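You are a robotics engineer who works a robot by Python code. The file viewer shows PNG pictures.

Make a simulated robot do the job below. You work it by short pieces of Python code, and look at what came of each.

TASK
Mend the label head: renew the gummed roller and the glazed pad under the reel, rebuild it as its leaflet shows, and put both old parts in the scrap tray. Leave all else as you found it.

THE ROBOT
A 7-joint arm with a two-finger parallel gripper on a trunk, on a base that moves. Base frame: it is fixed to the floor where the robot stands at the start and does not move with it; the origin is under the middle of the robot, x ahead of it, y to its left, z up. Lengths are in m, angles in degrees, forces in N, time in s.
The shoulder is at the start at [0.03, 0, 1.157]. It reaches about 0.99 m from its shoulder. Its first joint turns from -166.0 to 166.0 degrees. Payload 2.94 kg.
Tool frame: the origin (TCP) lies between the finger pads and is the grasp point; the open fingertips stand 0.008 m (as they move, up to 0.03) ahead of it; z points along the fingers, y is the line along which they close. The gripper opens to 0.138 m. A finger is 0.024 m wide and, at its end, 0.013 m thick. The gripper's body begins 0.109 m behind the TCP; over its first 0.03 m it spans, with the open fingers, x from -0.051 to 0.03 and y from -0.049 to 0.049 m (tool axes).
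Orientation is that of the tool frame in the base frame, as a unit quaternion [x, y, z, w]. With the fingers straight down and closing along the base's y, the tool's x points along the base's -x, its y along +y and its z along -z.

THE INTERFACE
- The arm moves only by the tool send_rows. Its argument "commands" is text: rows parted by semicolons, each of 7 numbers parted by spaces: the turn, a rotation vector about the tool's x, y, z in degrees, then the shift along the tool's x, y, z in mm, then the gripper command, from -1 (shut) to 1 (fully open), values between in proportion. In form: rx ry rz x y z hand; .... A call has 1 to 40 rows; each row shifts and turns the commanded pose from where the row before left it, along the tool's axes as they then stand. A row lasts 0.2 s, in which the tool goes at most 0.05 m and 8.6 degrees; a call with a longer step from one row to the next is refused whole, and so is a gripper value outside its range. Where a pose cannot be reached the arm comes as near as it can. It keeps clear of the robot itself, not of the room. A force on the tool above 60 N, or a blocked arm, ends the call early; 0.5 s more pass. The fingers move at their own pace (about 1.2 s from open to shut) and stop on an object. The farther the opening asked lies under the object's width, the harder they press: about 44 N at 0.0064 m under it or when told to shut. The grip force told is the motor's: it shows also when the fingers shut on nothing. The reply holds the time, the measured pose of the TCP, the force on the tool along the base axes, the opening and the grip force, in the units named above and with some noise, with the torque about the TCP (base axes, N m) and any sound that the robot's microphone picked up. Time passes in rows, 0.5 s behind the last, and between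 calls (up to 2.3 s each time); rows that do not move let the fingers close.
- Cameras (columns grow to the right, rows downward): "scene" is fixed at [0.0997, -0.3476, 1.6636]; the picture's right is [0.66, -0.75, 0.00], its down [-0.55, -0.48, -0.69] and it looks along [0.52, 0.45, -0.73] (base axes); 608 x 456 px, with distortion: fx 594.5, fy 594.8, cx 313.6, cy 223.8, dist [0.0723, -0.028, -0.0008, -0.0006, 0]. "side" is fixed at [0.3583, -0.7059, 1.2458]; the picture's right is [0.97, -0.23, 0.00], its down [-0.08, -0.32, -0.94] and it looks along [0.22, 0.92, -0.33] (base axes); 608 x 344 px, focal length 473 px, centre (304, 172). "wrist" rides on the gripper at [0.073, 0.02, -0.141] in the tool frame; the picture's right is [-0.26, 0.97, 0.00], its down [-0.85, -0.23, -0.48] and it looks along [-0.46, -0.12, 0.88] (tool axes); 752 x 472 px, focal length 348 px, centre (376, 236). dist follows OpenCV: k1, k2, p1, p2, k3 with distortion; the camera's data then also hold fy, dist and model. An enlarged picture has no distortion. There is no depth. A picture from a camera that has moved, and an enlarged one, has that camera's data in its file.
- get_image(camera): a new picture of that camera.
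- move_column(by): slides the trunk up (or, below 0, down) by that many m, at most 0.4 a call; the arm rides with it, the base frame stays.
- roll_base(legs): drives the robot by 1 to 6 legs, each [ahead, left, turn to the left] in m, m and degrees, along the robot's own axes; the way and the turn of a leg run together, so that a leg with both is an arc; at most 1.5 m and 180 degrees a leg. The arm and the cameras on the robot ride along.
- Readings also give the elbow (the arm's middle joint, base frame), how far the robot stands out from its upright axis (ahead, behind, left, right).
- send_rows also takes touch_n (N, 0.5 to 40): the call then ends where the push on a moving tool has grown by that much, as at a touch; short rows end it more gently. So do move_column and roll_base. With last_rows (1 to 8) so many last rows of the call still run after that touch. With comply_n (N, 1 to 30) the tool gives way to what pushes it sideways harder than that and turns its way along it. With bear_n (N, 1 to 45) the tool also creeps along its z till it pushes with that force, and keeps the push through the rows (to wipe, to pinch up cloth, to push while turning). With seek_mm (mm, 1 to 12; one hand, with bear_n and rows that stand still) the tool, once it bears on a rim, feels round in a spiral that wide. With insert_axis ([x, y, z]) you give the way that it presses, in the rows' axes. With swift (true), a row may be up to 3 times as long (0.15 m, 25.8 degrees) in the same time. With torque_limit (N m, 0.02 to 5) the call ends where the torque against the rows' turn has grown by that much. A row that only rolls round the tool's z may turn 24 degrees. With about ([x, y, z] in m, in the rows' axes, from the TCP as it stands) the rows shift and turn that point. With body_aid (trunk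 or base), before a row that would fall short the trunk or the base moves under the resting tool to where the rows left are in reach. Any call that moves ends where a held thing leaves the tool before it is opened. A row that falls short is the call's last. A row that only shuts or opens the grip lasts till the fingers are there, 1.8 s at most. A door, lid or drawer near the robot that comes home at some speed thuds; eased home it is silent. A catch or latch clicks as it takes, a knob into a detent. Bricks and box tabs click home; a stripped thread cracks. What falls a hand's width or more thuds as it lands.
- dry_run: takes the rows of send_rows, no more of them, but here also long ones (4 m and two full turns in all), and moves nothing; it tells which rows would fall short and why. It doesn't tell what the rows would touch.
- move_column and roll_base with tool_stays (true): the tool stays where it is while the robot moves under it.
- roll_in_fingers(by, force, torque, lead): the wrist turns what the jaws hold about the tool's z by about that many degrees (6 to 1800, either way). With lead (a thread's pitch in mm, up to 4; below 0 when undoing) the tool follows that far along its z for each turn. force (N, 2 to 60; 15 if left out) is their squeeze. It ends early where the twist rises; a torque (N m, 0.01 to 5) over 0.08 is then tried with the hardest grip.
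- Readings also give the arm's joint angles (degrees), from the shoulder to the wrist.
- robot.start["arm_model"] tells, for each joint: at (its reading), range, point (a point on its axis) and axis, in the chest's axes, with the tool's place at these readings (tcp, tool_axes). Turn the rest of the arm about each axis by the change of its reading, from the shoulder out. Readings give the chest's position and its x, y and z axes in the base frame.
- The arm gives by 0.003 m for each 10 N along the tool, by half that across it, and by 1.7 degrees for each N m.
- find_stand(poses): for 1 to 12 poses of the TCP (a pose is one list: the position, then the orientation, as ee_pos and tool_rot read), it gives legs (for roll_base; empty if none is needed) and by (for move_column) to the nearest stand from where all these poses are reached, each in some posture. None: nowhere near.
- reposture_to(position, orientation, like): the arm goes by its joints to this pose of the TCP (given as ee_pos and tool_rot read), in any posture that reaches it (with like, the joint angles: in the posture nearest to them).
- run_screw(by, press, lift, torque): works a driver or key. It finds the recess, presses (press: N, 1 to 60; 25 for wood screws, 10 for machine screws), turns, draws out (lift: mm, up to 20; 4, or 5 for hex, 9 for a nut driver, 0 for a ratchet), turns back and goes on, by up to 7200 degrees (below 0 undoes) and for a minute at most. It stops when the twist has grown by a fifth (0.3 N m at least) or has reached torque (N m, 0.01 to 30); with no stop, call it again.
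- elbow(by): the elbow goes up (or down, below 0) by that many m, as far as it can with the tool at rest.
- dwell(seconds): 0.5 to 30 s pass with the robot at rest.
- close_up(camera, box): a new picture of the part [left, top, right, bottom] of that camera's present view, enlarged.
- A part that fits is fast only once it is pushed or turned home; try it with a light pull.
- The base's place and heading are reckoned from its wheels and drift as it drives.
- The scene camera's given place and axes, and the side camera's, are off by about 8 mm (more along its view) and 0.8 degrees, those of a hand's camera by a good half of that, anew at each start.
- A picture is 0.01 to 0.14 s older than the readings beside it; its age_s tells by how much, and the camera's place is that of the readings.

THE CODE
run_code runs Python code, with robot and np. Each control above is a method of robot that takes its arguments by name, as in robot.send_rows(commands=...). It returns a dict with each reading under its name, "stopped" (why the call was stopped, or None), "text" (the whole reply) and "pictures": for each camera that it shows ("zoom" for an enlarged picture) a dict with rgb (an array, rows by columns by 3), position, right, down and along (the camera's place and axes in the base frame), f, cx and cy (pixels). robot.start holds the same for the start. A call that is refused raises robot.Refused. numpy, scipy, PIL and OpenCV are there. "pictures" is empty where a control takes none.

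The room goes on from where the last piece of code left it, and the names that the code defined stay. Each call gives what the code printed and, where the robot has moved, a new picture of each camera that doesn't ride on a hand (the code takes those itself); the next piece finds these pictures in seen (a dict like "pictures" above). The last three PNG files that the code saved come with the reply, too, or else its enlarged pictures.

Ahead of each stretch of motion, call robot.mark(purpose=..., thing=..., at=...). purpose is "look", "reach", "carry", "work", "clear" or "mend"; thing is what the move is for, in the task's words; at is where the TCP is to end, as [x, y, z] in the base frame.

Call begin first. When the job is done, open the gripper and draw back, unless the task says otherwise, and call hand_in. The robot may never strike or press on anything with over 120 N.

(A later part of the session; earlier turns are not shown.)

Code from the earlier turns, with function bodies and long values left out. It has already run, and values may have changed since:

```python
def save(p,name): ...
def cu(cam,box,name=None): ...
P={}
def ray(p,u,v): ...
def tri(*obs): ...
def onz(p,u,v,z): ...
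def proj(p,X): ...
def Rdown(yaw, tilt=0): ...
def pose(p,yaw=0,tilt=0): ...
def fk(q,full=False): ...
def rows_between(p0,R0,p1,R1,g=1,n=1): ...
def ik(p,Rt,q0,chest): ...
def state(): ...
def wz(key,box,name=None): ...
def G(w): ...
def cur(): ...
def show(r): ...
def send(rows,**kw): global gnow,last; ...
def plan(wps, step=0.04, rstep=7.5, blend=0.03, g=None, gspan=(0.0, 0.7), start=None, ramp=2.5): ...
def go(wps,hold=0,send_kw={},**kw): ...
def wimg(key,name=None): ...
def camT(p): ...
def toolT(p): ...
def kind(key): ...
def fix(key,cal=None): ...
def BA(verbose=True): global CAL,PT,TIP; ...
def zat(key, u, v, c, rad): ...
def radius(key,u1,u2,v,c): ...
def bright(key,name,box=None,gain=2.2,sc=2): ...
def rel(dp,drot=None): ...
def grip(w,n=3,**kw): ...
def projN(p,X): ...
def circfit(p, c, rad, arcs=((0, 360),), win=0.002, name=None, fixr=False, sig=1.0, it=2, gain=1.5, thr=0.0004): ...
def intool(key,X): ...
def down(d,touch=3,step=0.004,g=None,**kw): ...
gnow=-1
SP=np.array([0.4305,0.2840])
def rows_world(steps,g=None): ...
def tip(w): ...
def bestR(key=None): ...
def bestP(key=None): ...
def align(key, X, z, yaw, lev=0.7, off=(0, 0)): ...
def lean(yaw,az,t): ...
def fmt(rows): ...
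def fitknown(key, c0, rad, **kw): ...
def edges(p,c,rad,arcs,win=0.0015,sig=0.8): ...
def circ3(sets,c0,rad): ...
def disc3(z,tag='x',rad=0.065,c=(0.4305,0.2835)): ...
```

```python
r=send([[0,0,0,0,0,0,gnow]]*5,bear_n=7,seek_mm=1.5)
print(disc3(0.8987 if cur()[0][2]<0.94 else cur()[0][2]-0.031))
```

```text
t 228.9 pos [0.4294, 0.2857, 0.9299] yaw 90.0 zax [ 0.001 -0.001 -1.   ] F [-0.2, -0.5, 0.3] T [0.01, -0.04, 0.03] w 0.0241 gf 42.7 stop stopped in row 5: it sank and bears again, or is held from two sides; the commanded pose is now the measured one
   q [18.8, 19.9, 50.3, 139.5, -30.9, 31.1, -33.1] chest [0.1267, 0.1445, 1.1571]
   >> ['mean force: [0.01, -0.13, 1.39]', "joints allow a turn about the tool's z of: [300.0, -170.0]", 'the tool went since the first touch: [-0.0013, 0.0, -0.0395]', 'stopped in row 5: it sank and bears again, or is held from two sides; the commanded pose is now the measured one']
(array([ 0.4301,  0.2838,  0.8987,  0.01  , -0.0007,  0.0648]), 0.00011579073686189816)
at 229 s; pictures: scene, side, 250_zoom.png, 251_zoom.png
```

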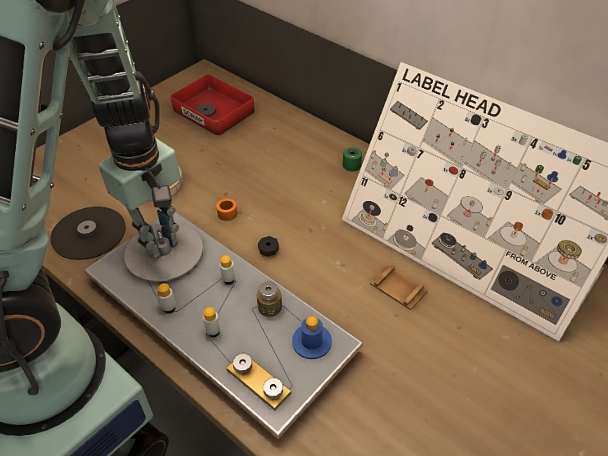

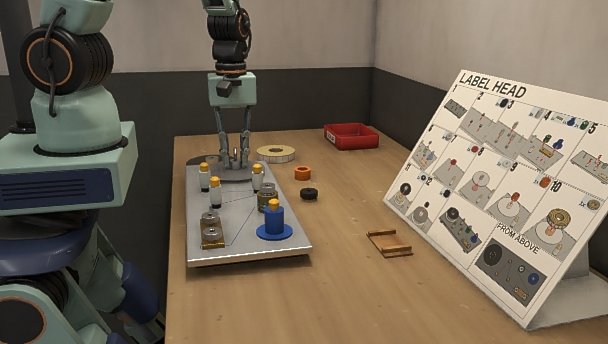

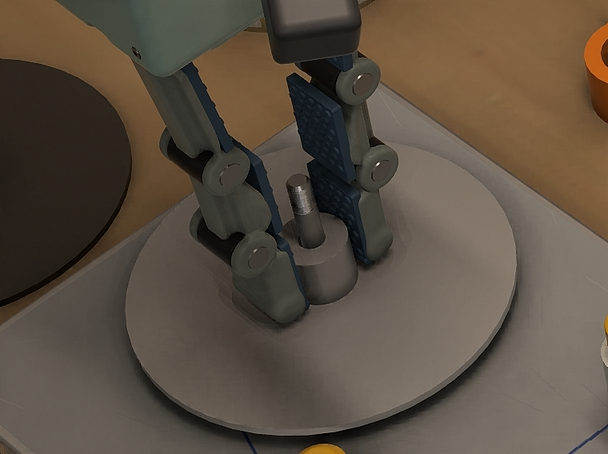

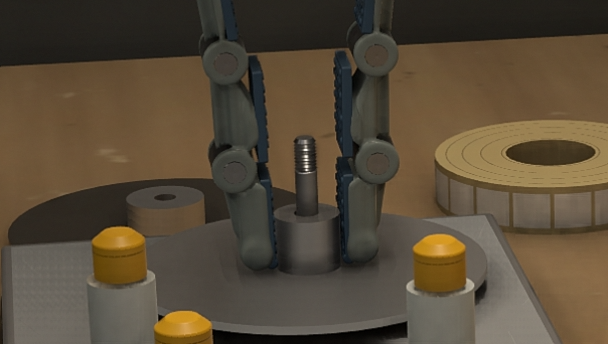

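```python
robot.mark(purpose='clear',thing='reel flange',at=[*SP,0.99])
r=grip(0.038,n=2)
CP=np.array([0.585,0.299])
robot.mark(purpose='reach',thing='reel core',at=[*CP,0.8935])
p,Rc=cur()
r=go([((p[0],p[1],1.005),Rdown(90)),((*CP,0.995),Rdown(90)),((*CP,0.926),Rdown(90))],blend=[0.02,0.04],g=G(0.056),gspan=(0.3,0.8),hold=1)
wz('w29_a',[255,140,495,291],'l1.png')
c,rad,n,m=circfit(fix('w29_a'),[*CP,0.8825],0.0186,win=0.003,arcs=((-40,220),));print(c,rad,n,m,intool('w29_a',c)*1000)
```

```text
t 229.6 pos [0.4294, 0.2856, 0.9299] yaw 90.0 zax [ 0.001 -0.001 -1.   ] F [-0.4, -0.4, 0.0] T [0.02, 0.05, 0.0] w 0.038 gf 0.0 stop None
   q [18.8, 19.9, 50.3, 139.5, -30.9, 31.0, -33.0] chest [0.1267, 0.1446, 1.1572]
   >> ['mean force: [0.01, -0.34, 0.01]', "joints allow a turn about the tool's z of: [300.0, -170.0]"]
t 232.1 pos [0.5856, 0.3013, 0.926] yaw 90.2 zax [ 0. -0. -1.] F [0.7, 0.2, 0.2] T [0.0, 0.0, 0.0] w 0.056 gf 0.0 stop None
   q [14.9, 38.3, 44.0, 111.1, -36.9, 45.6, -40.0] chest [0.1266, 0.1445, 1.1573]
   >> ["joints allow a turn about the tool's z of: [290.0, -150.0]"]
[0.5851 0.2985 0.8825] 0.018814850751074166 82 86 [ 1.3472  1.5117 45.776 ]
at 232 s; pictures: scene, side, l1.png
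```

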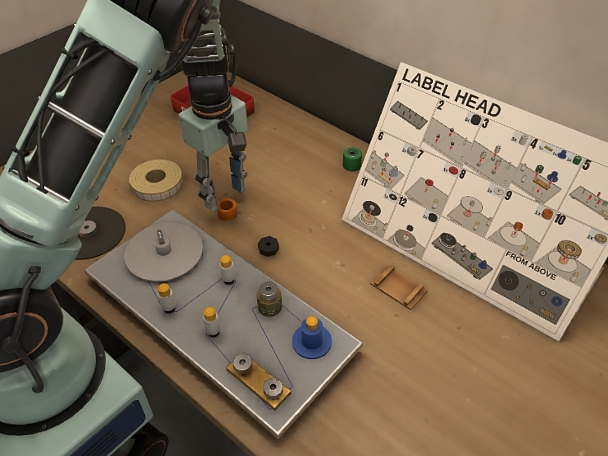

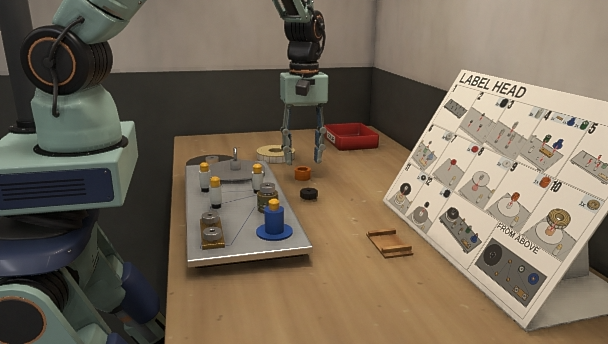

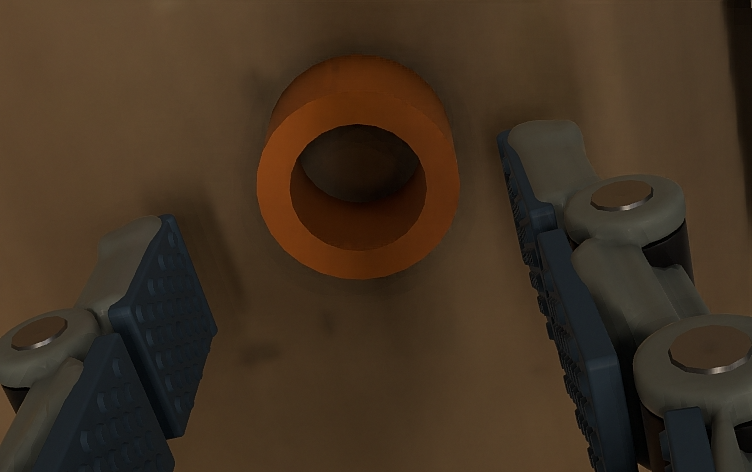

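```python
ck,n,m=fitknown('w29_a',c,0.0186,win=0.002,arcs=((-40,220),))
st,gl=align('w29_a',ck,0.8935,90);print(st[0],gl[0],st[1].as_matrix()[:,2])
r=go([gl],start=st,step=0.016,g=G(0.048))
r=grip(0.031,n=3)
wz('w30_a',[255,160,495,311])
ch,n,m=fitknown('w30_a',[*c[:2],0.8825],0.0186,win=0.003,arcs=((25,155),(215,325)));o=intool('w30_a',ch);print('core in tool',o*1000,n,m)
robot.mark(purpose='carry',thing='reel core',at=[*SP,0.932])
p,Rc=cur()
T=SP-Rdown(90).apply([o[0],o[1],0])[:2];print(T)
r=go([((p[0],p[1],1.01),Rdown(90)),((*T,1.01),Rdown(90)),((*T,0.956),Rdown(90))],blend=[0.05,0.018],hold=1,start=(bestP('w30_a'),bestR('w30_a')))
wz('w31_a',[255,160,495,311],'l1.png');P['sd_g31']=cu('side',[185,125,285,182],'l2.png');P['sc_g31']=cu('scene',[110,200,210,275],'l3.png')
```

```text
[0.5861 0.3006 0.9271] [0.5844 0.2984 0.8935] [-0.0002  0.0007 -1.    ]
t 233.7 pos [0.5833, 0.2985, 0.8923] yaw 90.0 zax [-0.001  0.001 -1.   ] F [0.2, -0.1, 0.4] T [0.01, 0.02, 0.01] w 0.0481 gf 0.1 stop None
   q [12.5, 41.4, 40.5, 112.0, -40.1, 41.6, -37.5] chest [0.1267, 0.1446, 1.1572]
   >> ["joints allow a turn about the tool's z of: [290.0, -150.0]"]
t 235.1 pos [0.5833, 0.2985, 0.8923] yaw 90.0 zax [-0.001  0.001 -1.   ] F [0.8, -0.8, 0.3] T [0.0, 0.02, -0.02] w 0.0377 gf 33.8 stop None
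   q [12.5, 41.4, 40.5, 112.0, -40.1, 41.6, -37.5] chest [0.1266, 0.1446, 1.1572]
   >> ['mean force: [-0.17, -0.08, 0.14]', "joints allow a turn about the tool's z of: [290.0, -150.0]"]
core in tool [ 0.2303  0.0325 10.5078] 78 80
[0.4305 0.2842]
t 237.6 pos [0.4309, 0.2849, 0.9549] yaw 90.0 zax [ 0.  0. -1.] F [0.0, -0.1, -1.1] T [0.02, 0.0, -0.02] w 0.0377 gf 34.4 stop None
   q [25.6, 16.1, 57.0, 138.5, -24.2, 35.0, -39.4] chest [0.1281, 0.144, 1.1558]
   >> ["joints allow a turn about the tool's z of: [230.0, -170.0]"]
at 238 s; pictures: scene, side, l1.png, l2.png, l3.png
```

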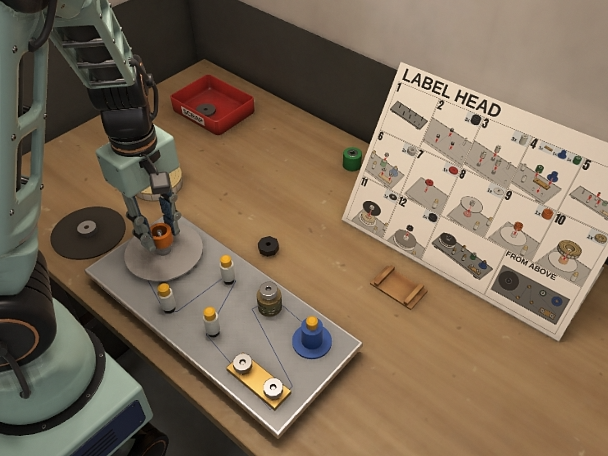

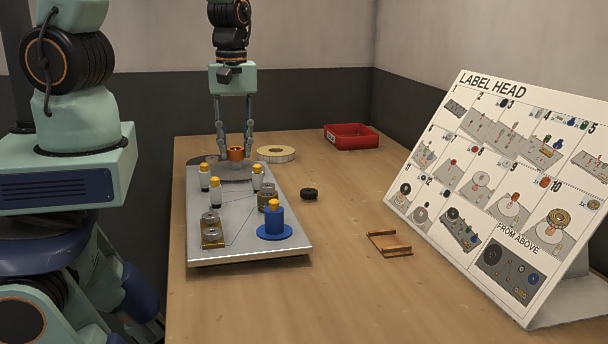

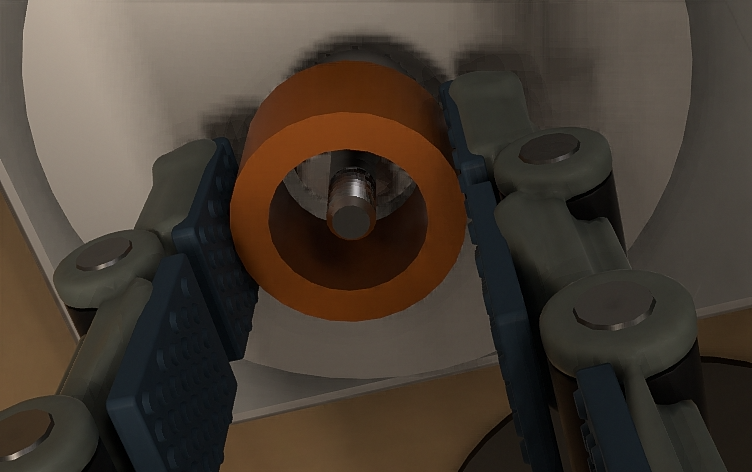

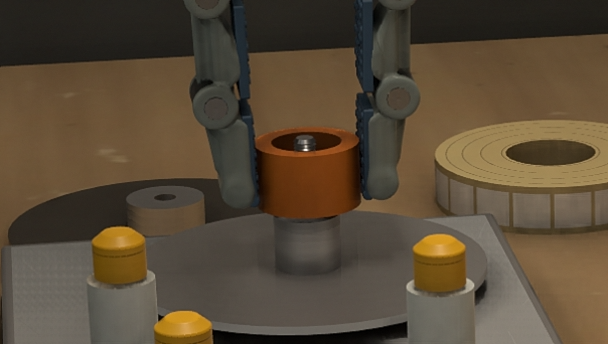

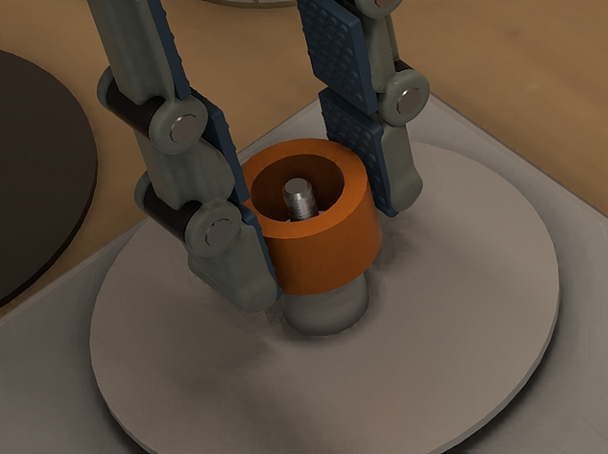

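```python
c0=np.array([0.4308,0.284,0.9445])
x,e=circ3([(fix('sc_g31'),edges(fix('sc_g31'),c0,0.0125,((-130,130),),win=0.0015)),(fix('sd_g31'),edges(fix('sd_g31'),c0,0.0125,((-180,60),(110,180)),win=0.002))],c0,0.0125);print(x,e)
ci,n,m=fitknown('w31_a',c0,0.0186,win=0.003,arcs=((25,155),(215,325)))
cf,n2,m2=fitknown('w31_a',[*SP,0.898],0.0648,win=0.003)
print(ci,cf,n,m,n2,m2,(cf-ci)*1000)
```

```text
[0.4311 0.2843 0.9453 0.0004 0.0112 0.0127] 8.874195631766297e-05
[0.4317 0.2838 0.9436] [0.4308 0.2832 0.8966] 74 80 50 66 [ -0.929   -0.5315 -47.0466]
at 238 s; pictures: none, as the robot has not moved
```

```python
r=send(rows_world([[-0.0009,-0.0005,-0.001]]+[[0,0,-0.002]]*3+[[0,0,-0.004]]*3+[[0,0,-0.002]]*5),touch_n=5)
if cur()[0][2]>0.935:
    r=send([[0,0,0,0,0,0,gnow]]*5,bear_n=7,seek_mm=1.5)
wz('w32_a',[255,160,495,311],'l1.png');P['sd_g32']=cu('side',[185,125,285,182],'l2.png')
```

```text
t 239.0 pos [0.43, 0.2839, 0.9512] yaw 90.0 zax [ 0.003 -0.003 -1.   ] F [0.3, -0.4, 0.9] T [-0.02, 0.01, 0.03] w 0.0377 gf 34.1 stop stopped in row 4: the force on the tool changed by as much as was asked; the commanded pose now lies on the row's line, as far along as the tool got
   q [24.9, 16.6, 56.1, 138.8, -25.1, 34.4, -38.6] chest [0.1282, 0.1441, 1.1557]
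   >> ["joints allow a turn about the tool's z of: [230.0, -170.0]", "stopped in row 4: the force on the tool changed by as much as was asked; the commanded pose now lies on the row's line, as far along as the tool got"]
t 242.8 pos [0.43, 0.2835, 0.9305] yaw 90.0 zax [ 0.  0. -1.] F [-0.4, 0.0, 1.0] T [0.02, 0.03, 0.0] w 0.0377 gf 33.7 stop stopped in row 5: it sank and bears again, or is held from two sides; the commanded pose is now the measured one
   q [20.1, 19.9, 51.2, 139.5, -30.6, 31.5, -33.7] chest [0.1281, 0.144, 1.1556]
   >> ['mean force: [0.16, -0.15, 2.45]', "joints allow a turn about the tool's z of: [300.0, -170.0]", 'the tool went since the first touch: [-0.0003, -0.0003, -0.02]', 'stopped in row 5: it sank and bears again, or is held from two sides; the commanded pose is now the measured one']
at 243 s; pictures: scene, side, l1.png, l2.png
```

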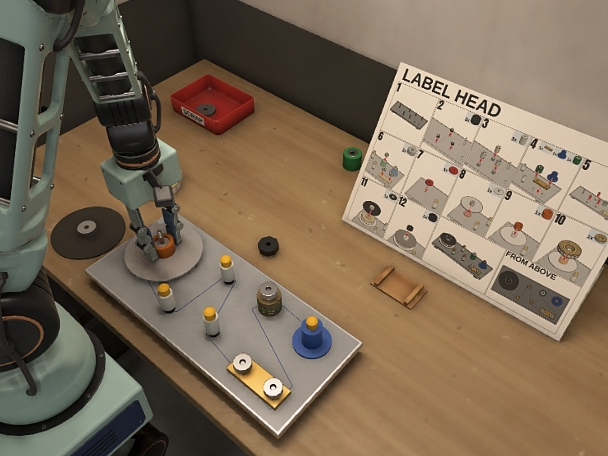

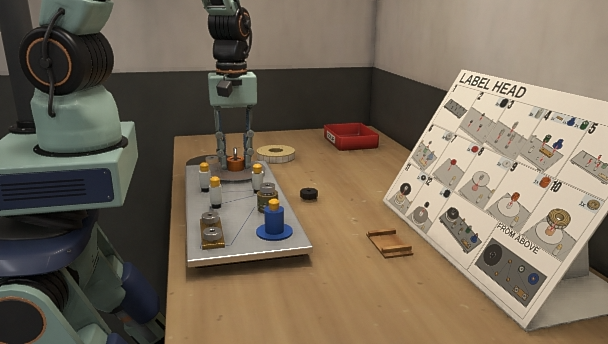

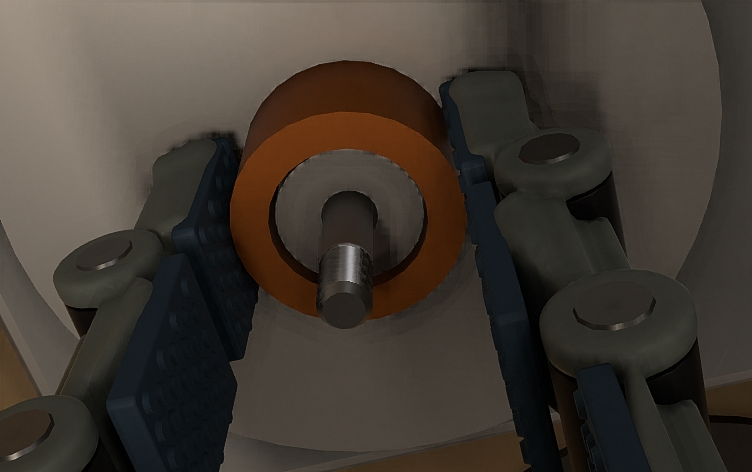

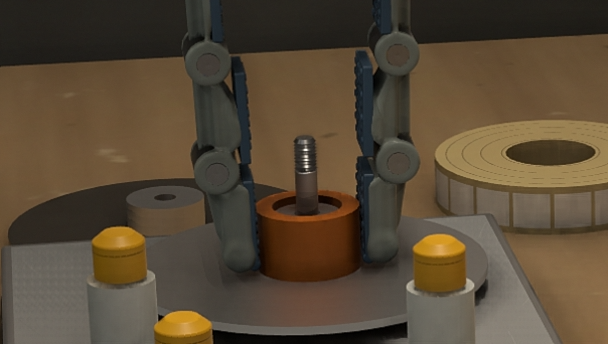

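```python
robot.mark(purpose='clear',thing='reel core',at=[*SP,0.99])
r=grip(0.052,n=2)
RP=np.array([0.551,0.464])
robot.mark(purpose='reach',thing='label roll',at=[*RP,0.886])
p,Rc=cur()
r=go([((p[0],p[1],1.003),Rdown(90)),((*RP,0.985),Rdown(90)),((*RP,0.916),Rdown(90))],blend=[0.02,0.04],g=G(0.118),gspan=(0.1,0.7),hold=1)
wz('w33_a',[215,90,535,291],'l1.png')
c,n,m=fitknown('w33_a',[*RP,0.8795],0.05,win=0.004);print(c,n,m,intool('w33_a',c)*1000)
```

```text
t 243.5 pos [0.4299, 0.2834, 0.9305] yaw 90.0 zax [ 0.  0. -1.] F [-0.3, -0.2, -1.0] T [0.0, 0.04, -0.05] w 0.0509 gf 0.2 stop None
   q [20.1, 19.9, 51.2, 139.5, -30.6, 31.5, -33.7] chest [0.1282, 0.1441, 1.1557]
   >> ['mean force: [-0.08, -0.07, 0.35]', "joints allow a turn about the tool's z of: [300.0, -170.0]"]
t 246.1 pos [0.5497, 0.4647, 0.9162] yaw 90.0 zax [ 0.  0. -1.] F [0.4, 0.7, 0.0] T [0.01, -0.02, -0.04] w 0.1179 gf 0.1 stop None
   q [-7.9, 45.8, 43.1, 99.7, -39.3, 50.8, -21.5] chest [0.1282, 0.1441, 1.1555]
   >> ["joints allow a turn about the tool's z of: [270.0, -170.0]"]
[0.55   0.4644 0.8779] 117 119 [ 1.3829  2.1944 36.5429]
at 246 s; pictures: scene, side, l1.png
```

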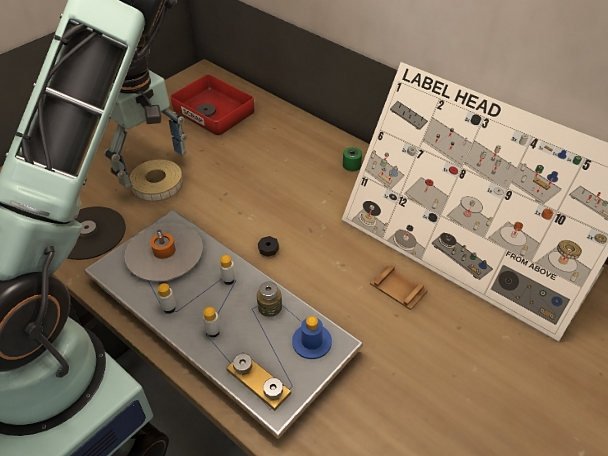

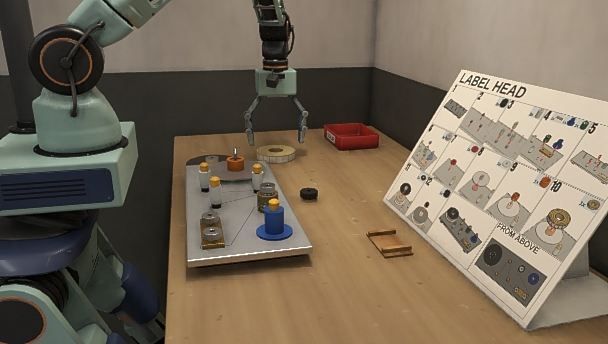

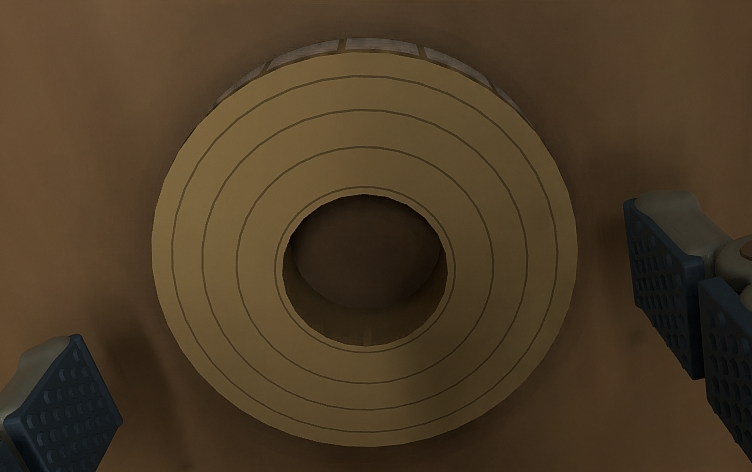

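```python
st,gl=align('w33_a',c,0.8865,90);print(st[0],gl[0],st[1].as_matrix()[:,2])
r=go([gl],start=st,step=0.016,g=G(0.112))
r=grip(0.095,n=3)
wz('w34_a',[195,110,555,336])
ch,n,m=fitknown('w34_a',[*c[:2],0.8795],0.05,win=0.004);o=intool('w34_a',ch);print('roll in tool',o*1000,n,m)
robot.mark(purpose='carry',thing='label roll',at=[*SP,0.925])
p,Rc=cur()
T=SP-Rdown(90).apply([o[0],o[1],0])[:2];print(T)
r=go([((p[0],p[1],1.0),Rdown(90)),((*T,1.0),Rdown(90)),((*T,0.953),Rdown(90))],blend=[0.05,0.018],hold=1,start=(bestP('w34_a'),bestR('w34_a')))
wz('w35_a',[195,110,555,336],'l1.png');P['sd_g35']=cu('side',[185,125,285,182],'l2.png');P['sc_g35']=cu('scene',[110,200,210,275],'l3.png')
c0=np.array([0.4305,0.284,0.946])
x,e=circ3([(fix('sc_g35'),edges(fix('sc_g35'),c0,0.0195,((-130,130),),win=0.003)),(fix('sd_g35'),edges(fix('sd_g35'),c0,0.0195,((-180,180),),win=0.003))],c0,0.0195);print(x,e)
c0=np.array([0.4305,0.284,0.9215])
x,e=circ3([(fix('sc_core'),edges(fix('sc_core'),c0,0.0125,((-130,130),),win=0.0015)),(fix('sd_core'),edges(fix('sd_core'),c0,0.0125,((-180,60),(110,180)),win=0.002))],c0,0.0125);print('core before',x,e)
```

```text
[0.5509 0.4653 0.9153] [0.5487 0.4638 0.8865] [-0.0002 -0.0012 -1.    ]
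t 247.7 pos [0.5494, 0.4638, 0.8881] yaw 90.1 zax [ 0. -0. -1.] F [-0.3, -0.3, -0.6] T [0.0, -0.03, 0.01] w 0.1122 gf 0.1 stop None
   q [-9.2, 47.9, 40.9, 100.6, -41.2, 47.6, -20.0] chest [0.1282, 0.1441, 1.1555]
   >> ["joints allow a turn about the tool's z of: [270.0, -170.0]"]
t 248.9 pos [0.5494, 0.4638, 0.8882] yaw 90.1 zax [ 0.001 -0.001 -1.   ] F [-0.1, 0.5, 0.0] T [0.06, 0.02, -0.02] w 0.1 gf 25.7 stop None
   q [-9.2, 47.8, 40.9, 100.7, -41.2, 47.6, -20.0] chest [0.1282, 0.1441, 1.1555]
   >> ['mean force: [-0.24, 0.19, 0.09]', "joints allow a turn about the tool's z of: [270.0, -170.0]"]
roll in tool [-0.2811 -0.2438  9.8158] 113 120
[0.4303 0.2837]
t 251.7 pos [0.4297, 0.2848, 0.9527] yaw 90.0 zax [ 0.  0. -1.] F [0.3, 0.2, -1.6] T [0.0, 0.01, -0.01] w 0.1 gf 25.7 stop None
   q [25.2, 16.2, 56.3, 138.7, -24.3, 34.6, -39.4] chest [0.1282, 0.1441, 1.1554]
   >> ["joints allow a turn about the tool's z of: [230.0, -170.0]"]
[0.4306 0.2835 0.945  0.0004 0.0119 0.0197] 9.72142032195001e-05
core before [0.4306 0.2836 0.9215 0.0073 0.0051 0.0127] 0.00013139773498240193
at 252 s; pictures: scene, side, l1.png, l2.png, l3.png
```

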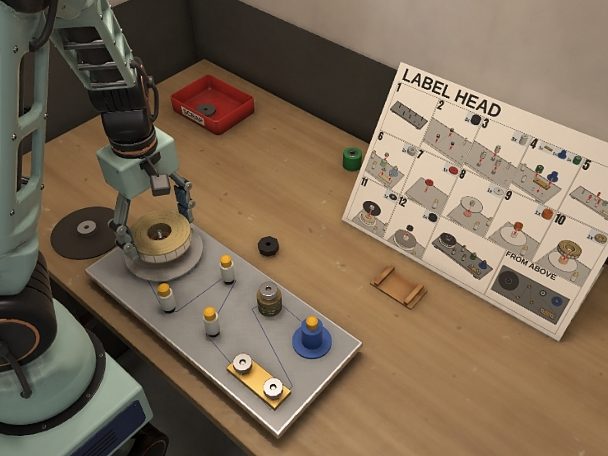

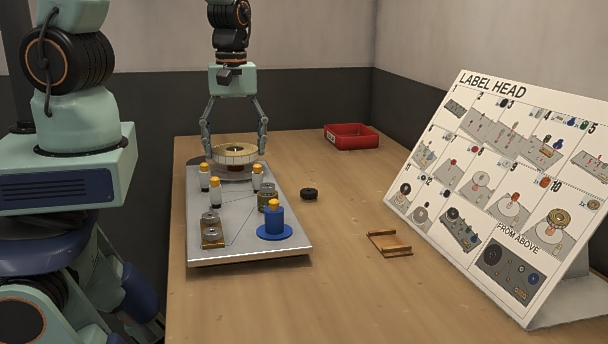

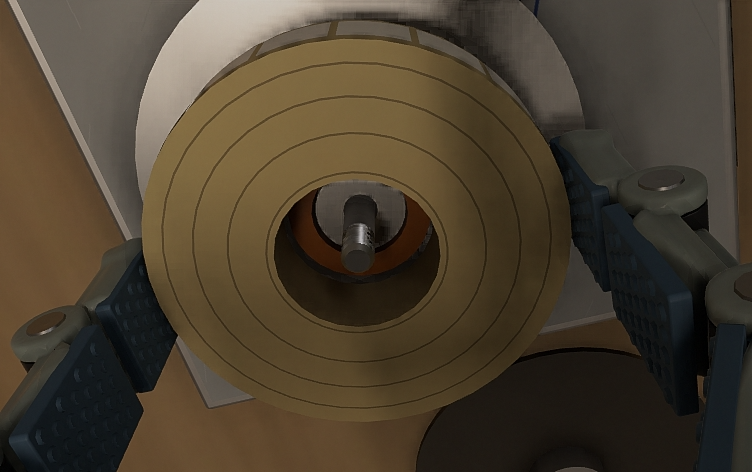

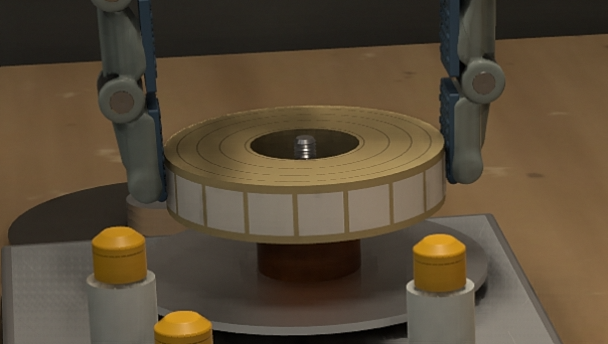

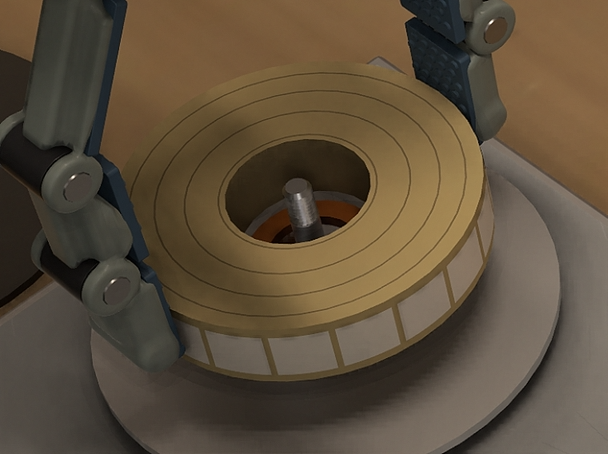

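```python
r=send(rows_world([[0,0,-0.002]]*4+[[0,0,-0.004]]*4+[[0,0,-0.002]]*4),touch_n=4)
if cur()[0][2]>0.931:
    r=send([[0,0,0,0,0,0,gnow]]*5,bear_n=6,seek_mm=2)
wz('w36_a',[195,110,555,336],'l1.png');P['sd_g36']=cu('side',[185,125,285,182],'l2.png')
```

```text
t 254.2 pos [0.4301, 0.2835, 0.9285] yaw 90.1 zax [ 0.001 -0.001 -1.   ] F [0.7, 0.2, 0.6] T [0.03, 0.0, -0.02] w 0.1 gf 25.3 stop stopped in row 10: the force on the tool changed by as much as was asked; the commanded pose now lies on the row's line, as far along as the tool got
   q [19.0, 20.3, 50.0, 139.7, -31.5, 30.8, -33.0] chest [0.1282, 0.1441, 1.1554]
   >> ["joints allow a turn about the tool's z of: [300.0, -170.0]", "stopped in row 10: the force on the tool changed by as much as was asked; the commanded pose now lies on the row's line, as far along as the tool got"]
at 254 s; pictures: scene, side, l1.png, l2.png
```

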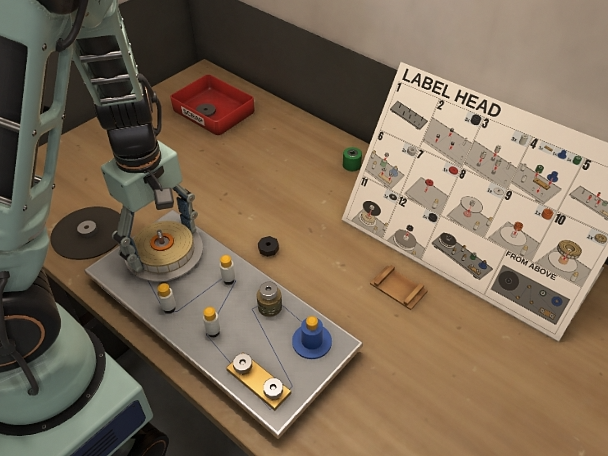

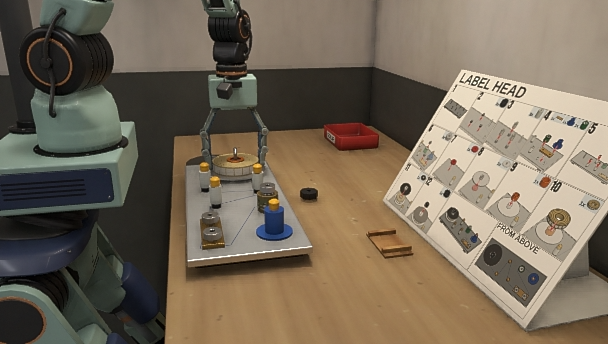

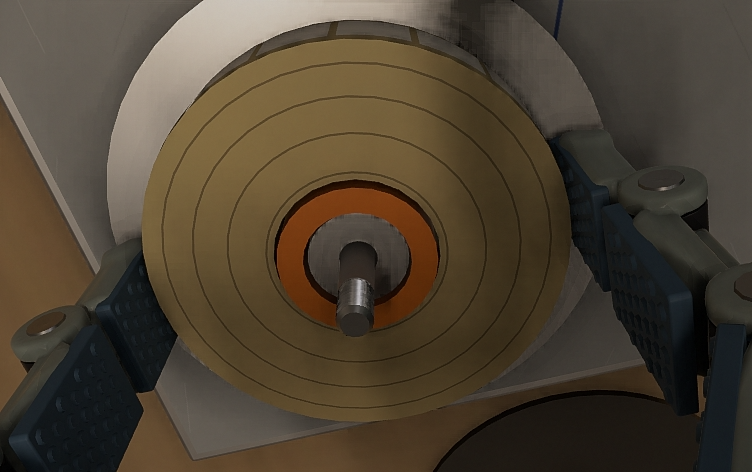

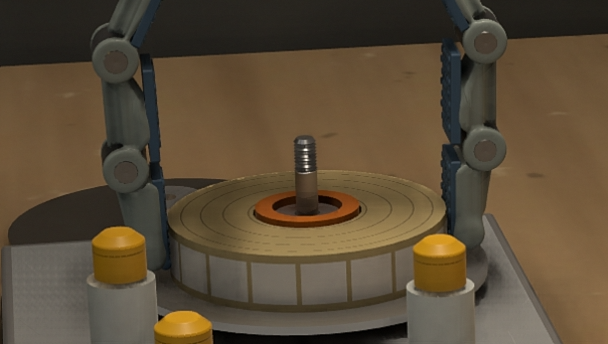

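```python
robot.mark(purpose='clear',thing='label roll',at=[*SP,0.98])
r=grip(0.114,n=2)
VP=np.array([0.3854,0.4518])
robot.mark(purpose='reach',thing='cover disc',at=[*VP,0.894])
p,Rc=cur()
r=go([((p[0],p[1],0.992),Rdown(90)),((*VP,0.985),Rdown(90)),((*VP,0.922),Rdown(90))],blend=[0.025,0.04],g=G(0.05),gspan=(0.35,0.85),hold=1)
wz('w37_a',[235,110,495,273],'l1.png')
c,n,m=fitknown('w37_a',[*VP,0.8625],0.0648,win=0.004);print(c,n,m,intool('w37_a',c)*1000)
cb,rb,n,m=circfit(fix('w37_a'),c+[0,0,0.012],0.016,win=0.002);print(cb,rb,n,m,intool('w37_a',cb)*1000)
```

```text
t 255.1 pos [0.4301, 0.2835, 0.9285] yaw 90.1 zax [ 0.001 -0.001 -1.   ] F [0.0, 0.0, -0.5] T [0.01, -0.02, 0.06] w 0.1132 gf 0.1 stop None
   q [19.0, 20.3, 50.0, 139.7, -31.5, 30.8, -33.0] chest [0.1282, 0.1441, 1.1554]
   >> ['mean force: [0.14, -0.21, -0.11]', "joints allow a turn about the tool's z of: [300.0, -170.0]"]
t 257.4 pos [0.3853, 0.4523, 0.9228] yaw 89.9 zax [-0.006  0.003 -1.   ] F [-0.1, 0.8, 0.2] T [0.0, -0.01, 0.01] w 0.0497 gf 0.0 stop None
   q [-13.5, 30.7, 46.2, 125.5, -36.1, 38.1, -4.4] chest [0.1281, 0.144, 1.1554]
   >> ["joints allow a turn about the tool's z of: [260.0, -190.0]"]
[0.3851 0.451  0.8612] 48 67 [ 0.7231  0.4238 60.9944]
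[0.385  0.4512 0.8732] 0.015940055696402892 120 120 [ 0.5819  0.5441 48.9946]
at 257 s; pictures: scene, side, l1.png
```

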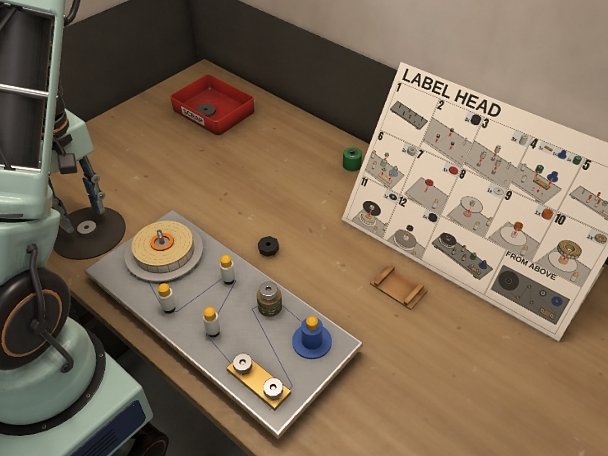

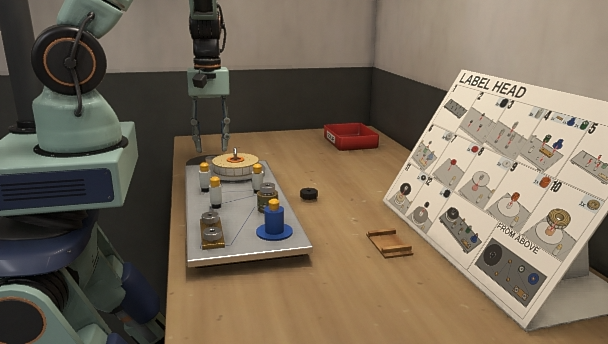

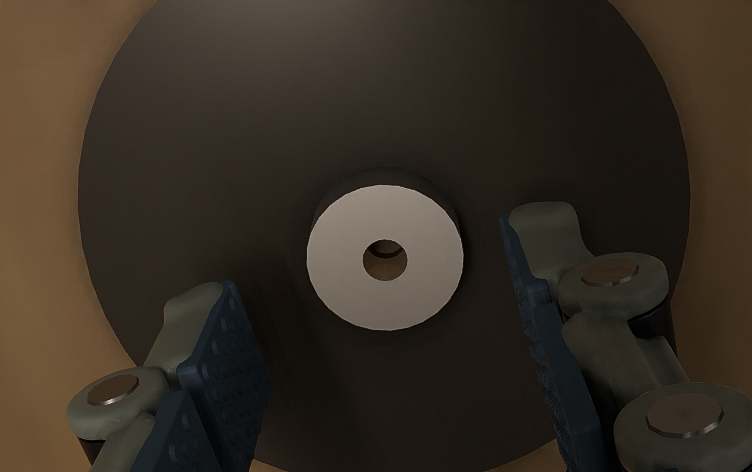

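```python
st,gl=align('w37_a',cb,0.8938,90);print(st[0],gl[0],st[1].as_matrix()[:,2])
r=go([gl],start=st,step=0.016,g=G(0.042))
r=grip(0.024,n=3)
wz('w38_a',[235,110,495,273])
ch,n,m=fitknown('w38_a',cb,0.016,win=0.003);o=intool('w38_a',ch);print('boss in tool',o*1000,n,m)
robot.mark(purpose='carry',thing='cover disc',at=[*SP,0.9555])
p,Rc=cur()
T=SP-Rdown(90).apply([o[0],o[1],0])[:2];print(T)
r=go([((p[0],p[1],1.005),Rdown(90)),((*T,1.005),Rdown(90)),((*T,0.985),Rdown(90))],blend=[0.025,0.016],hold=1,start=(bestP('w38_a'),bestR('w38_a')))
x,e=disc3(0.954);print(x,e)
c0=np.array([0.4305,0.284,0.9248])
print('before',circ3([(fix('sc_reel'),edges(fix('sc_reel'),c0,0.065,((-50,130),))),(fix('sd_reel'),edges(fix('sd_reel'),c0,0.065,((-15,60),(110,175)),win=0.003))],c0,0.065))
```

```text
[0.3856 0.4521 0.9225] [0.3847 0.4515 0.8938] [-0.0057  0.0004 -1.    ]
t 258.9 pos [0.3854, 0.4512, 0.893] yaw 89.8 zax [ 0.006 -0.    -1.   ] F [0.3, -0.5, 1.4] T [0.02, 0.03, 0.03] w 0.0426 gf 0.0 stop None
   q [-16.8, 34.2, 42.5, 126.4, -42.5, 34.5, 1.3] chest [0.1272, 0.144, 1.1551]
   >> ["joints allow a turn about the tool's z of: [260.0, -190.0]"]
t 260.0 pos [0.3853, 0.4512, 0.893] yaw 89.8 zax [ 0.004  0.001 -1.   ] F [1.0, -0.6, 0.8] T [0.01, 0.02, 0.0] w 0.0319 gf 43.0 stop None
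   q [-16.7, 34.2, 42.6, 126.4, -42.5, 34.5, 1.3] chest [0.1274, 0.1441, 1.1551]
   >> ['mean force: [-0.22, -0.22, 0.23]', "joints allow a turn about the tool's z of: [260.0, -190.0]"]
boss in tool [-1.1259 -0.2751 20.2285] 111 119
[0.4302 0.2829]
t 262.7 pos [0.4297, 0.2842, 0.986] yaw 90.2 zax [-0.003 -0.    -1.   ] F [-0.1, -0.6, -1.1] T [0.01, 0.04, -0.03] w 0.0319 gf 43.0 stop None
   q [33.2, 9.7, 63.3, 137.3, -13.7, 39.2, -49.4] chest [0.1275, 0.144, 1.1555]
   >> ["joints allow a turn about the tool's z of: [230.0, -170.0]"]
[0.4293 0.2835 0.9551 0.0105 0.0015 0.065 ] 0.00010162973006949317
before (array([ 0.4303,  0.2831,  0.9246,  0.0062, -0.001 ,  0.0649]), 7.43970271221867e-05)
at 263 s; pictures: scene, side, 292_zoom.png, 294_zoom.png, 295_zoom.png
```

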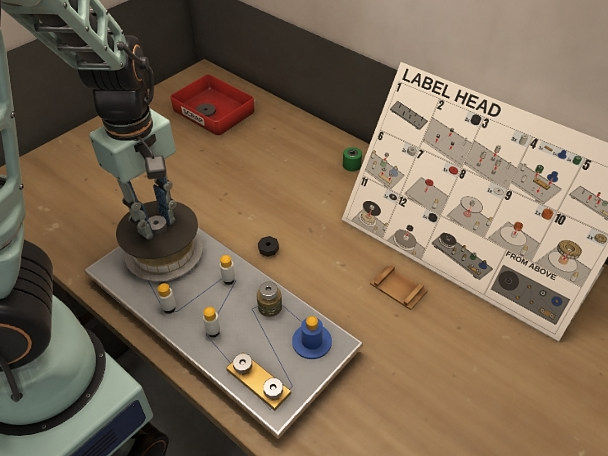

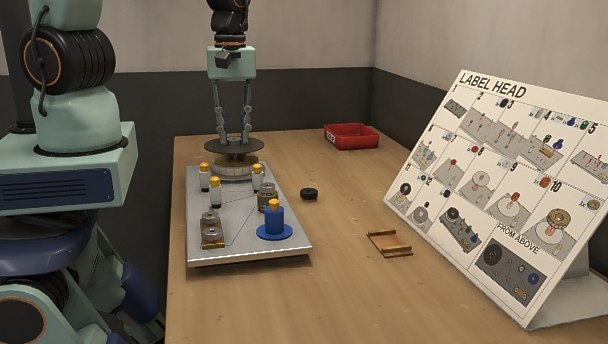

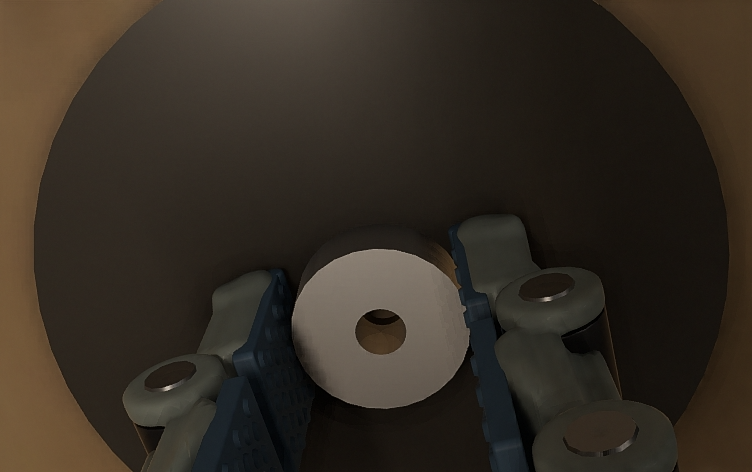

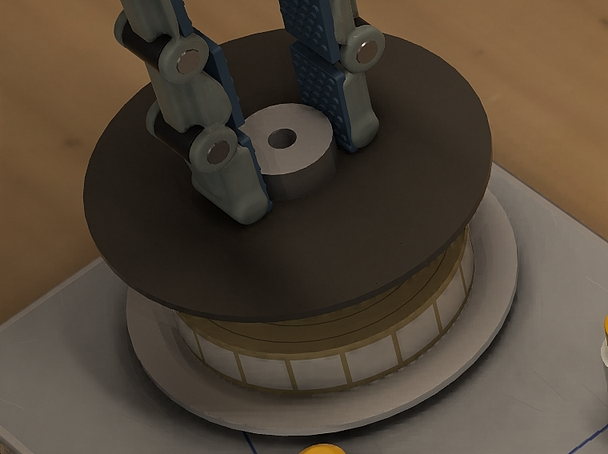

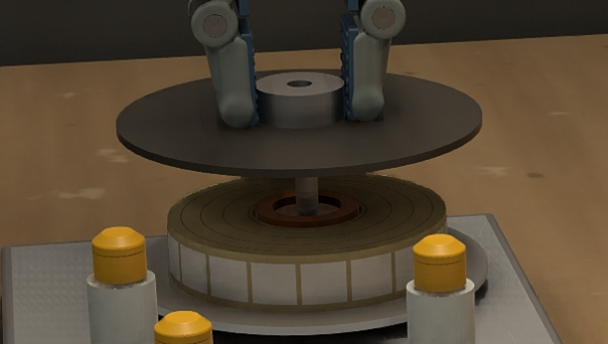

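```python
r=send(rows_world([[0.0011,-0.0002,-0.002]]+[[0,0,-0.003]]*8+[[0,0,-0.002]]*5),touch_n=5)
if cur()[0][2]>0.959:
    r=send([[0,0,0,0,0,0,gnow]]*5,bear_n=7,seek_mm=1.5)
x,e=disc3(cur()[0][2]-0.031);print(x,e)
```

```text
t 264.7 pos [0.4294, 0.2837, 0.9689] yaw 90.2 zax [-0.003 -0.    -1.   ] F [-0.8, 0.1, 0.6] T [0.01, 0.01, 0.0] w 0.0319 gf 43.5 stop stopped in row 8: the force on the tool changed by as much as was asked; the commanded pose now lies on the row's line, as far along as the tool got
   q [28.8, 13.5, 59.4, 137.9, -19.5, 36.9, -44.2] chest [0.1274, 0.144, 1.1555]
   >> ["joints allow a turn about the tool's z of: [230.0, -170.0]", "stopped in row 8: the force on the tool changed by as much as was asked; the commanded pose now lies on the row's line, as far along as the tool got"]
t 271.1 pos [0.4306, 0.284, 0.9557] yaw 90.1 zax [ 0.003  0.    -1.   ] F [-0.1, -0.4, 1.2] T [-0.01, -0.02, 0.03] w 0.0319 gf 42.7 stop stopped in row 5: it sank and bears again, or is held from two sides; the commanded pose is now the measured one
   q [25.3, 15.7, 56.1, 138.7, -23.4, 34.6, -40.6] chest [0.1273, 0.144, 1.1554]
   >> ['mean force: [-1.6, 0.15, 4.65]', "joints allow a turn about the tool's z of: [230.0, -170.0]", 'the tool went since the first touch: [-0.0004, 0.0001, -0.0134]', 'stopped in row 5: it sank and bears again, or is held from two sides; the commanded pose is now the measured one']
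[ 0.4309  0.2831  0.9247  0.0084 -0.0007  0.065 ] 0.00010008330195176255
at 271 s; pictures: scene, side, 299_zoom.png, 300_zoom.png
```

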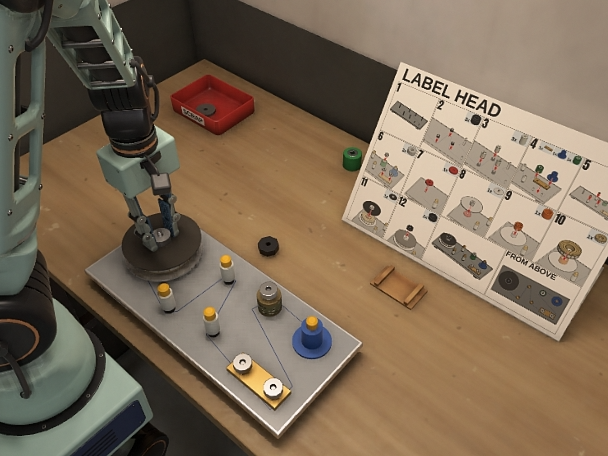

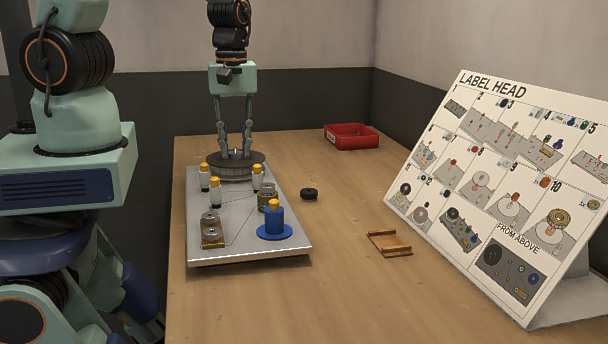

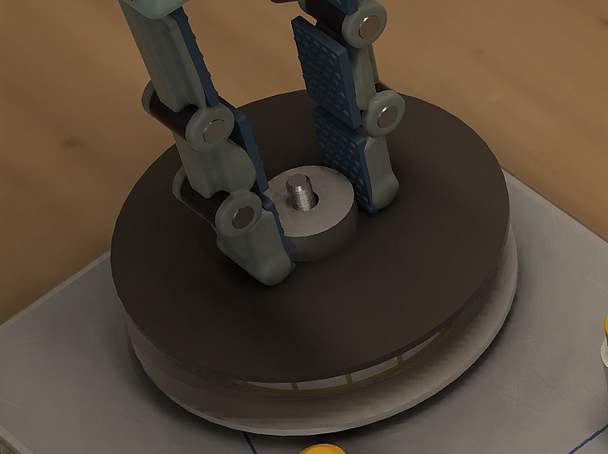

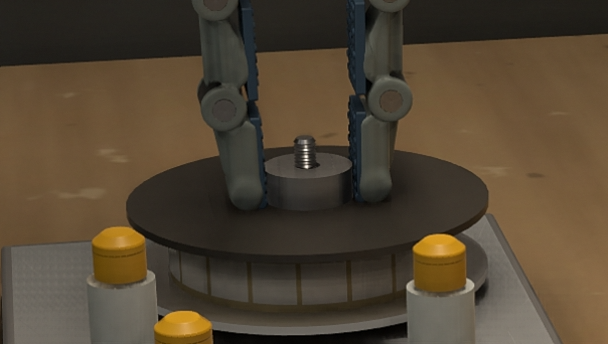

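```python
robot.mark(purpose='clear',thing='cover disc',at=[*SP,0.99])
r=grip(0.048,n=2)
KP=np.array([0.570,0.175])
robot.mark(purpose='reach',thing='reel knob',at=[*KP,0.896])
p,Rc=cur()
r=go([((p[0],p[1],1.01),Rdown(90)),((*KP,1.01),Rdown(145)),((*KP,0.922),Rdown(150))],blend=[0.02,0.04],g=G(0.056),gspan=(0.35,0.85),hold=1)
wz('w39_a',[235,140,495,303],'l1.png');bright('w39_a','l1.png',gain=2,sc=1)
c,rad,n,m=circfit(fix('w39_a'),[*KP,0.8775],0.0045,win=0.003);print(c,rad,n,m,intool('w39_a',c)*1000)
```

```text
t 272.1 pos [0.4306, 0.284, 0.9557] yaw 90.1 zax [ 0.003  0.    -1.   ] F [-0.6, -0.6, -0.6] T [0.03, -0.03, 0.0] w 0.048 gf 0.1 stop None
   q [25.3, 15.7, 56.1, 138.7, -23.4, 34.6, -40.6] chest [0.1274, 0.1441, 1.1555]
   >> ['mean force: [0.0, -0.04, 0.4]', "joints allow a turn about the tool's z of: [230.0, -170.0]"]
t 275.4 pos [0.5703, 0.1739, 0.9202] yaw 150.1 zax [-0.003 -0.003 -1.   ] F [0.2, -0.7, -0.1] T [0.01, -0.01, 0.0] w 0.0558 gf 0.0 stop None
   q [38.7, 38.1, 52.5, 119.6, -44.6, 44.6, -107.8] chest [0.1273, 0.1439, 1.1554]
   >> ["joints allow a turn about the tool's z of: [360.0, -80.0]"]
[0.571  0.1742 0.8775] 0.0042989575399458605 83 120 [-0.5666 -0.4104 43.4267]
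at 275 s; pictures: scene, side, l1.png
```

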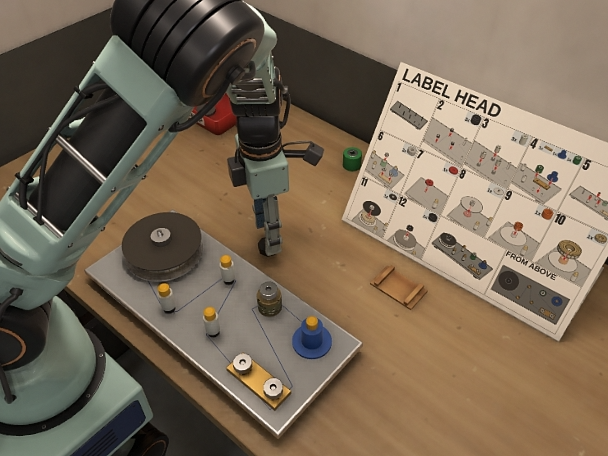

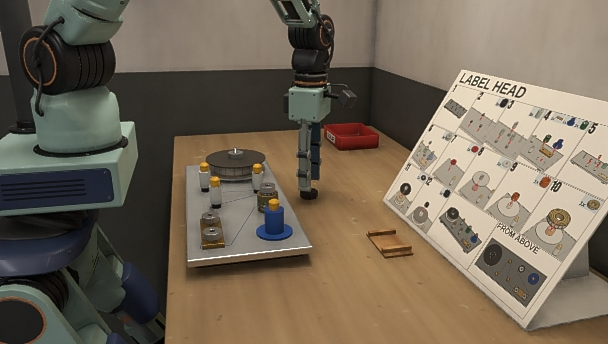

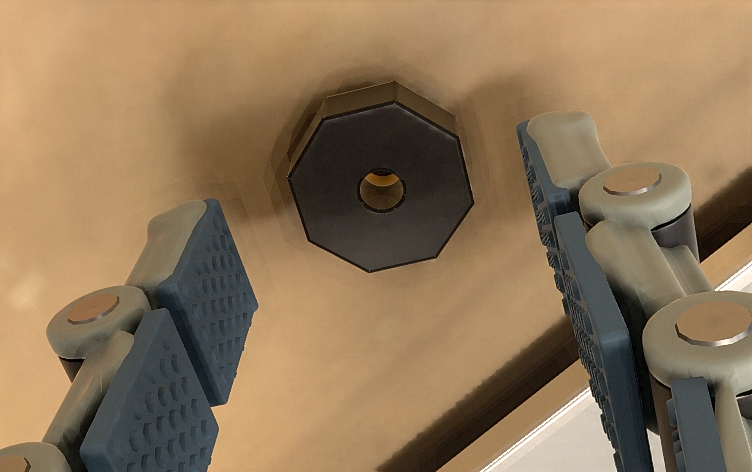

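```python
w=fix('w39_a')
V=np.array([onz(w,u,v,0.8775) for u,v in [(324,118),(395,102),(459,137),(474,202),(437,258),(370,272),(308,240),(288,179)]])
c=V.mean(0);print(c,np.linalg.norm(V-c,axis=1).mean(),intool('w39_a',c)*1000,np.degrees(np.arctan2(*(V-c)[:,1::-1].T))%45)
st,gl=align('w39_a',c,0.896,150);print(st[0],gl[0],st[1].as_matrix()[:,2])
r=go([gl],start=st,step=0.016,g=G(0.047))
r=grip(0.030,n=3)
wz('w40_a',[235,140,495,303])
ch,rad,n,m=circfit(fix('w40_a'),c,0.0045,win=0.002);o=intool('w40_a',ch);print('hole in tool',o*1000,rad,n,m)
robot.mark(purpose='carry',thing='reel knob',at=[*SP,0.9785])
p,Rc=cur()
T=SP-Rdown(150).apply([o[0],o[1],0])[:2];print(T)
r=go([((p[0],p[1],1.012),Rdown(150)),((*T,1.012),Rdown(150)),((*T,0.987),Rdown(150))],blend=[0.035,0.016],hold=1,start=(bestP('w40_a'),bestR('w40_a')))
wz('w41_a',[235,140,495,303]);bright('w41_a','l1.png',gain=2,sc=1);P['sd_g41']=cu('side',[185,115,285,172],'l2.png');P['sc_g41']=cu('scene',[110,195,210,270],'l3.png')
```

```text
[0.5709 0.1741 0.8775] 0.018698134463370923 [-0.6317 -0.2473 43.4272] [36.5729 37.2592 37.2705 37.7079 37.0782 37.351  36.3955 37.9857]
[0.5708 0.1739 0.9206] [0.5703 0.1742 0.896 ] [-0.0015 -0.0046 -1.    ]
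t 276.7 pos [0.57, 0.1756, 0.8958] yaw 150.1 zax [ 0.001  0.004 -1.   ] F [-0.5, 0.6, 0.2] T [0.01, 0.0, 0.03] w 0.047 gf 0.0 stop None
   q [36.6, 40.6, 49.4, 120.1, -47.6, 41.5, -105.7] chest [0.1273, 0.1441, 1.1554]
   >> ["joints allow a turn about the tool's z of: [360.0, -80.0]"]
t 277.8 pos [0.5701, 0.1756, 0.8958] yaw 150.1 zax [ 0.001  0.004 -1.   ] F [-0.3, 0.3, 0.0] T [-0.03, 0.01, 0.01] w 0.0375 gf 42.5 stop None
   q [36.6, 40.6, 49.4, 120.1, -47.6, 41.5, -105.7] chest [0.1274, 0.1441, 1.1554]
   >> ['mean force: [-0.06, 0.08, -0.18]', "joints allow a turn about the tool's z of: [360.0, -80.0]"]
hole in tool [ 0.1366  0.0459 19.2794] 0.004254223647153683 120 120
[0.4304 0.2841]
t 280.2 pos [0.4316, 0.285, 0.9875] yaw 149.6 zax [-0.004 -0.001 -1.   ] F [0.6, -0.5, 0.2] T [0.0, 0.02, -0.03] w 0.0375 gf 42.9 stop None
   q [42.6, 15.3, 75.1, 136.6, -22.4, 41.8, -100.3] chest [0.1276, 0.1441, 1.1553]
   >> ["joints allow a turn about the tool's z of: [290.0, -110.0]"]
at 280 s; pictures: scene, side, l1.png, l2.png, l3.png
```

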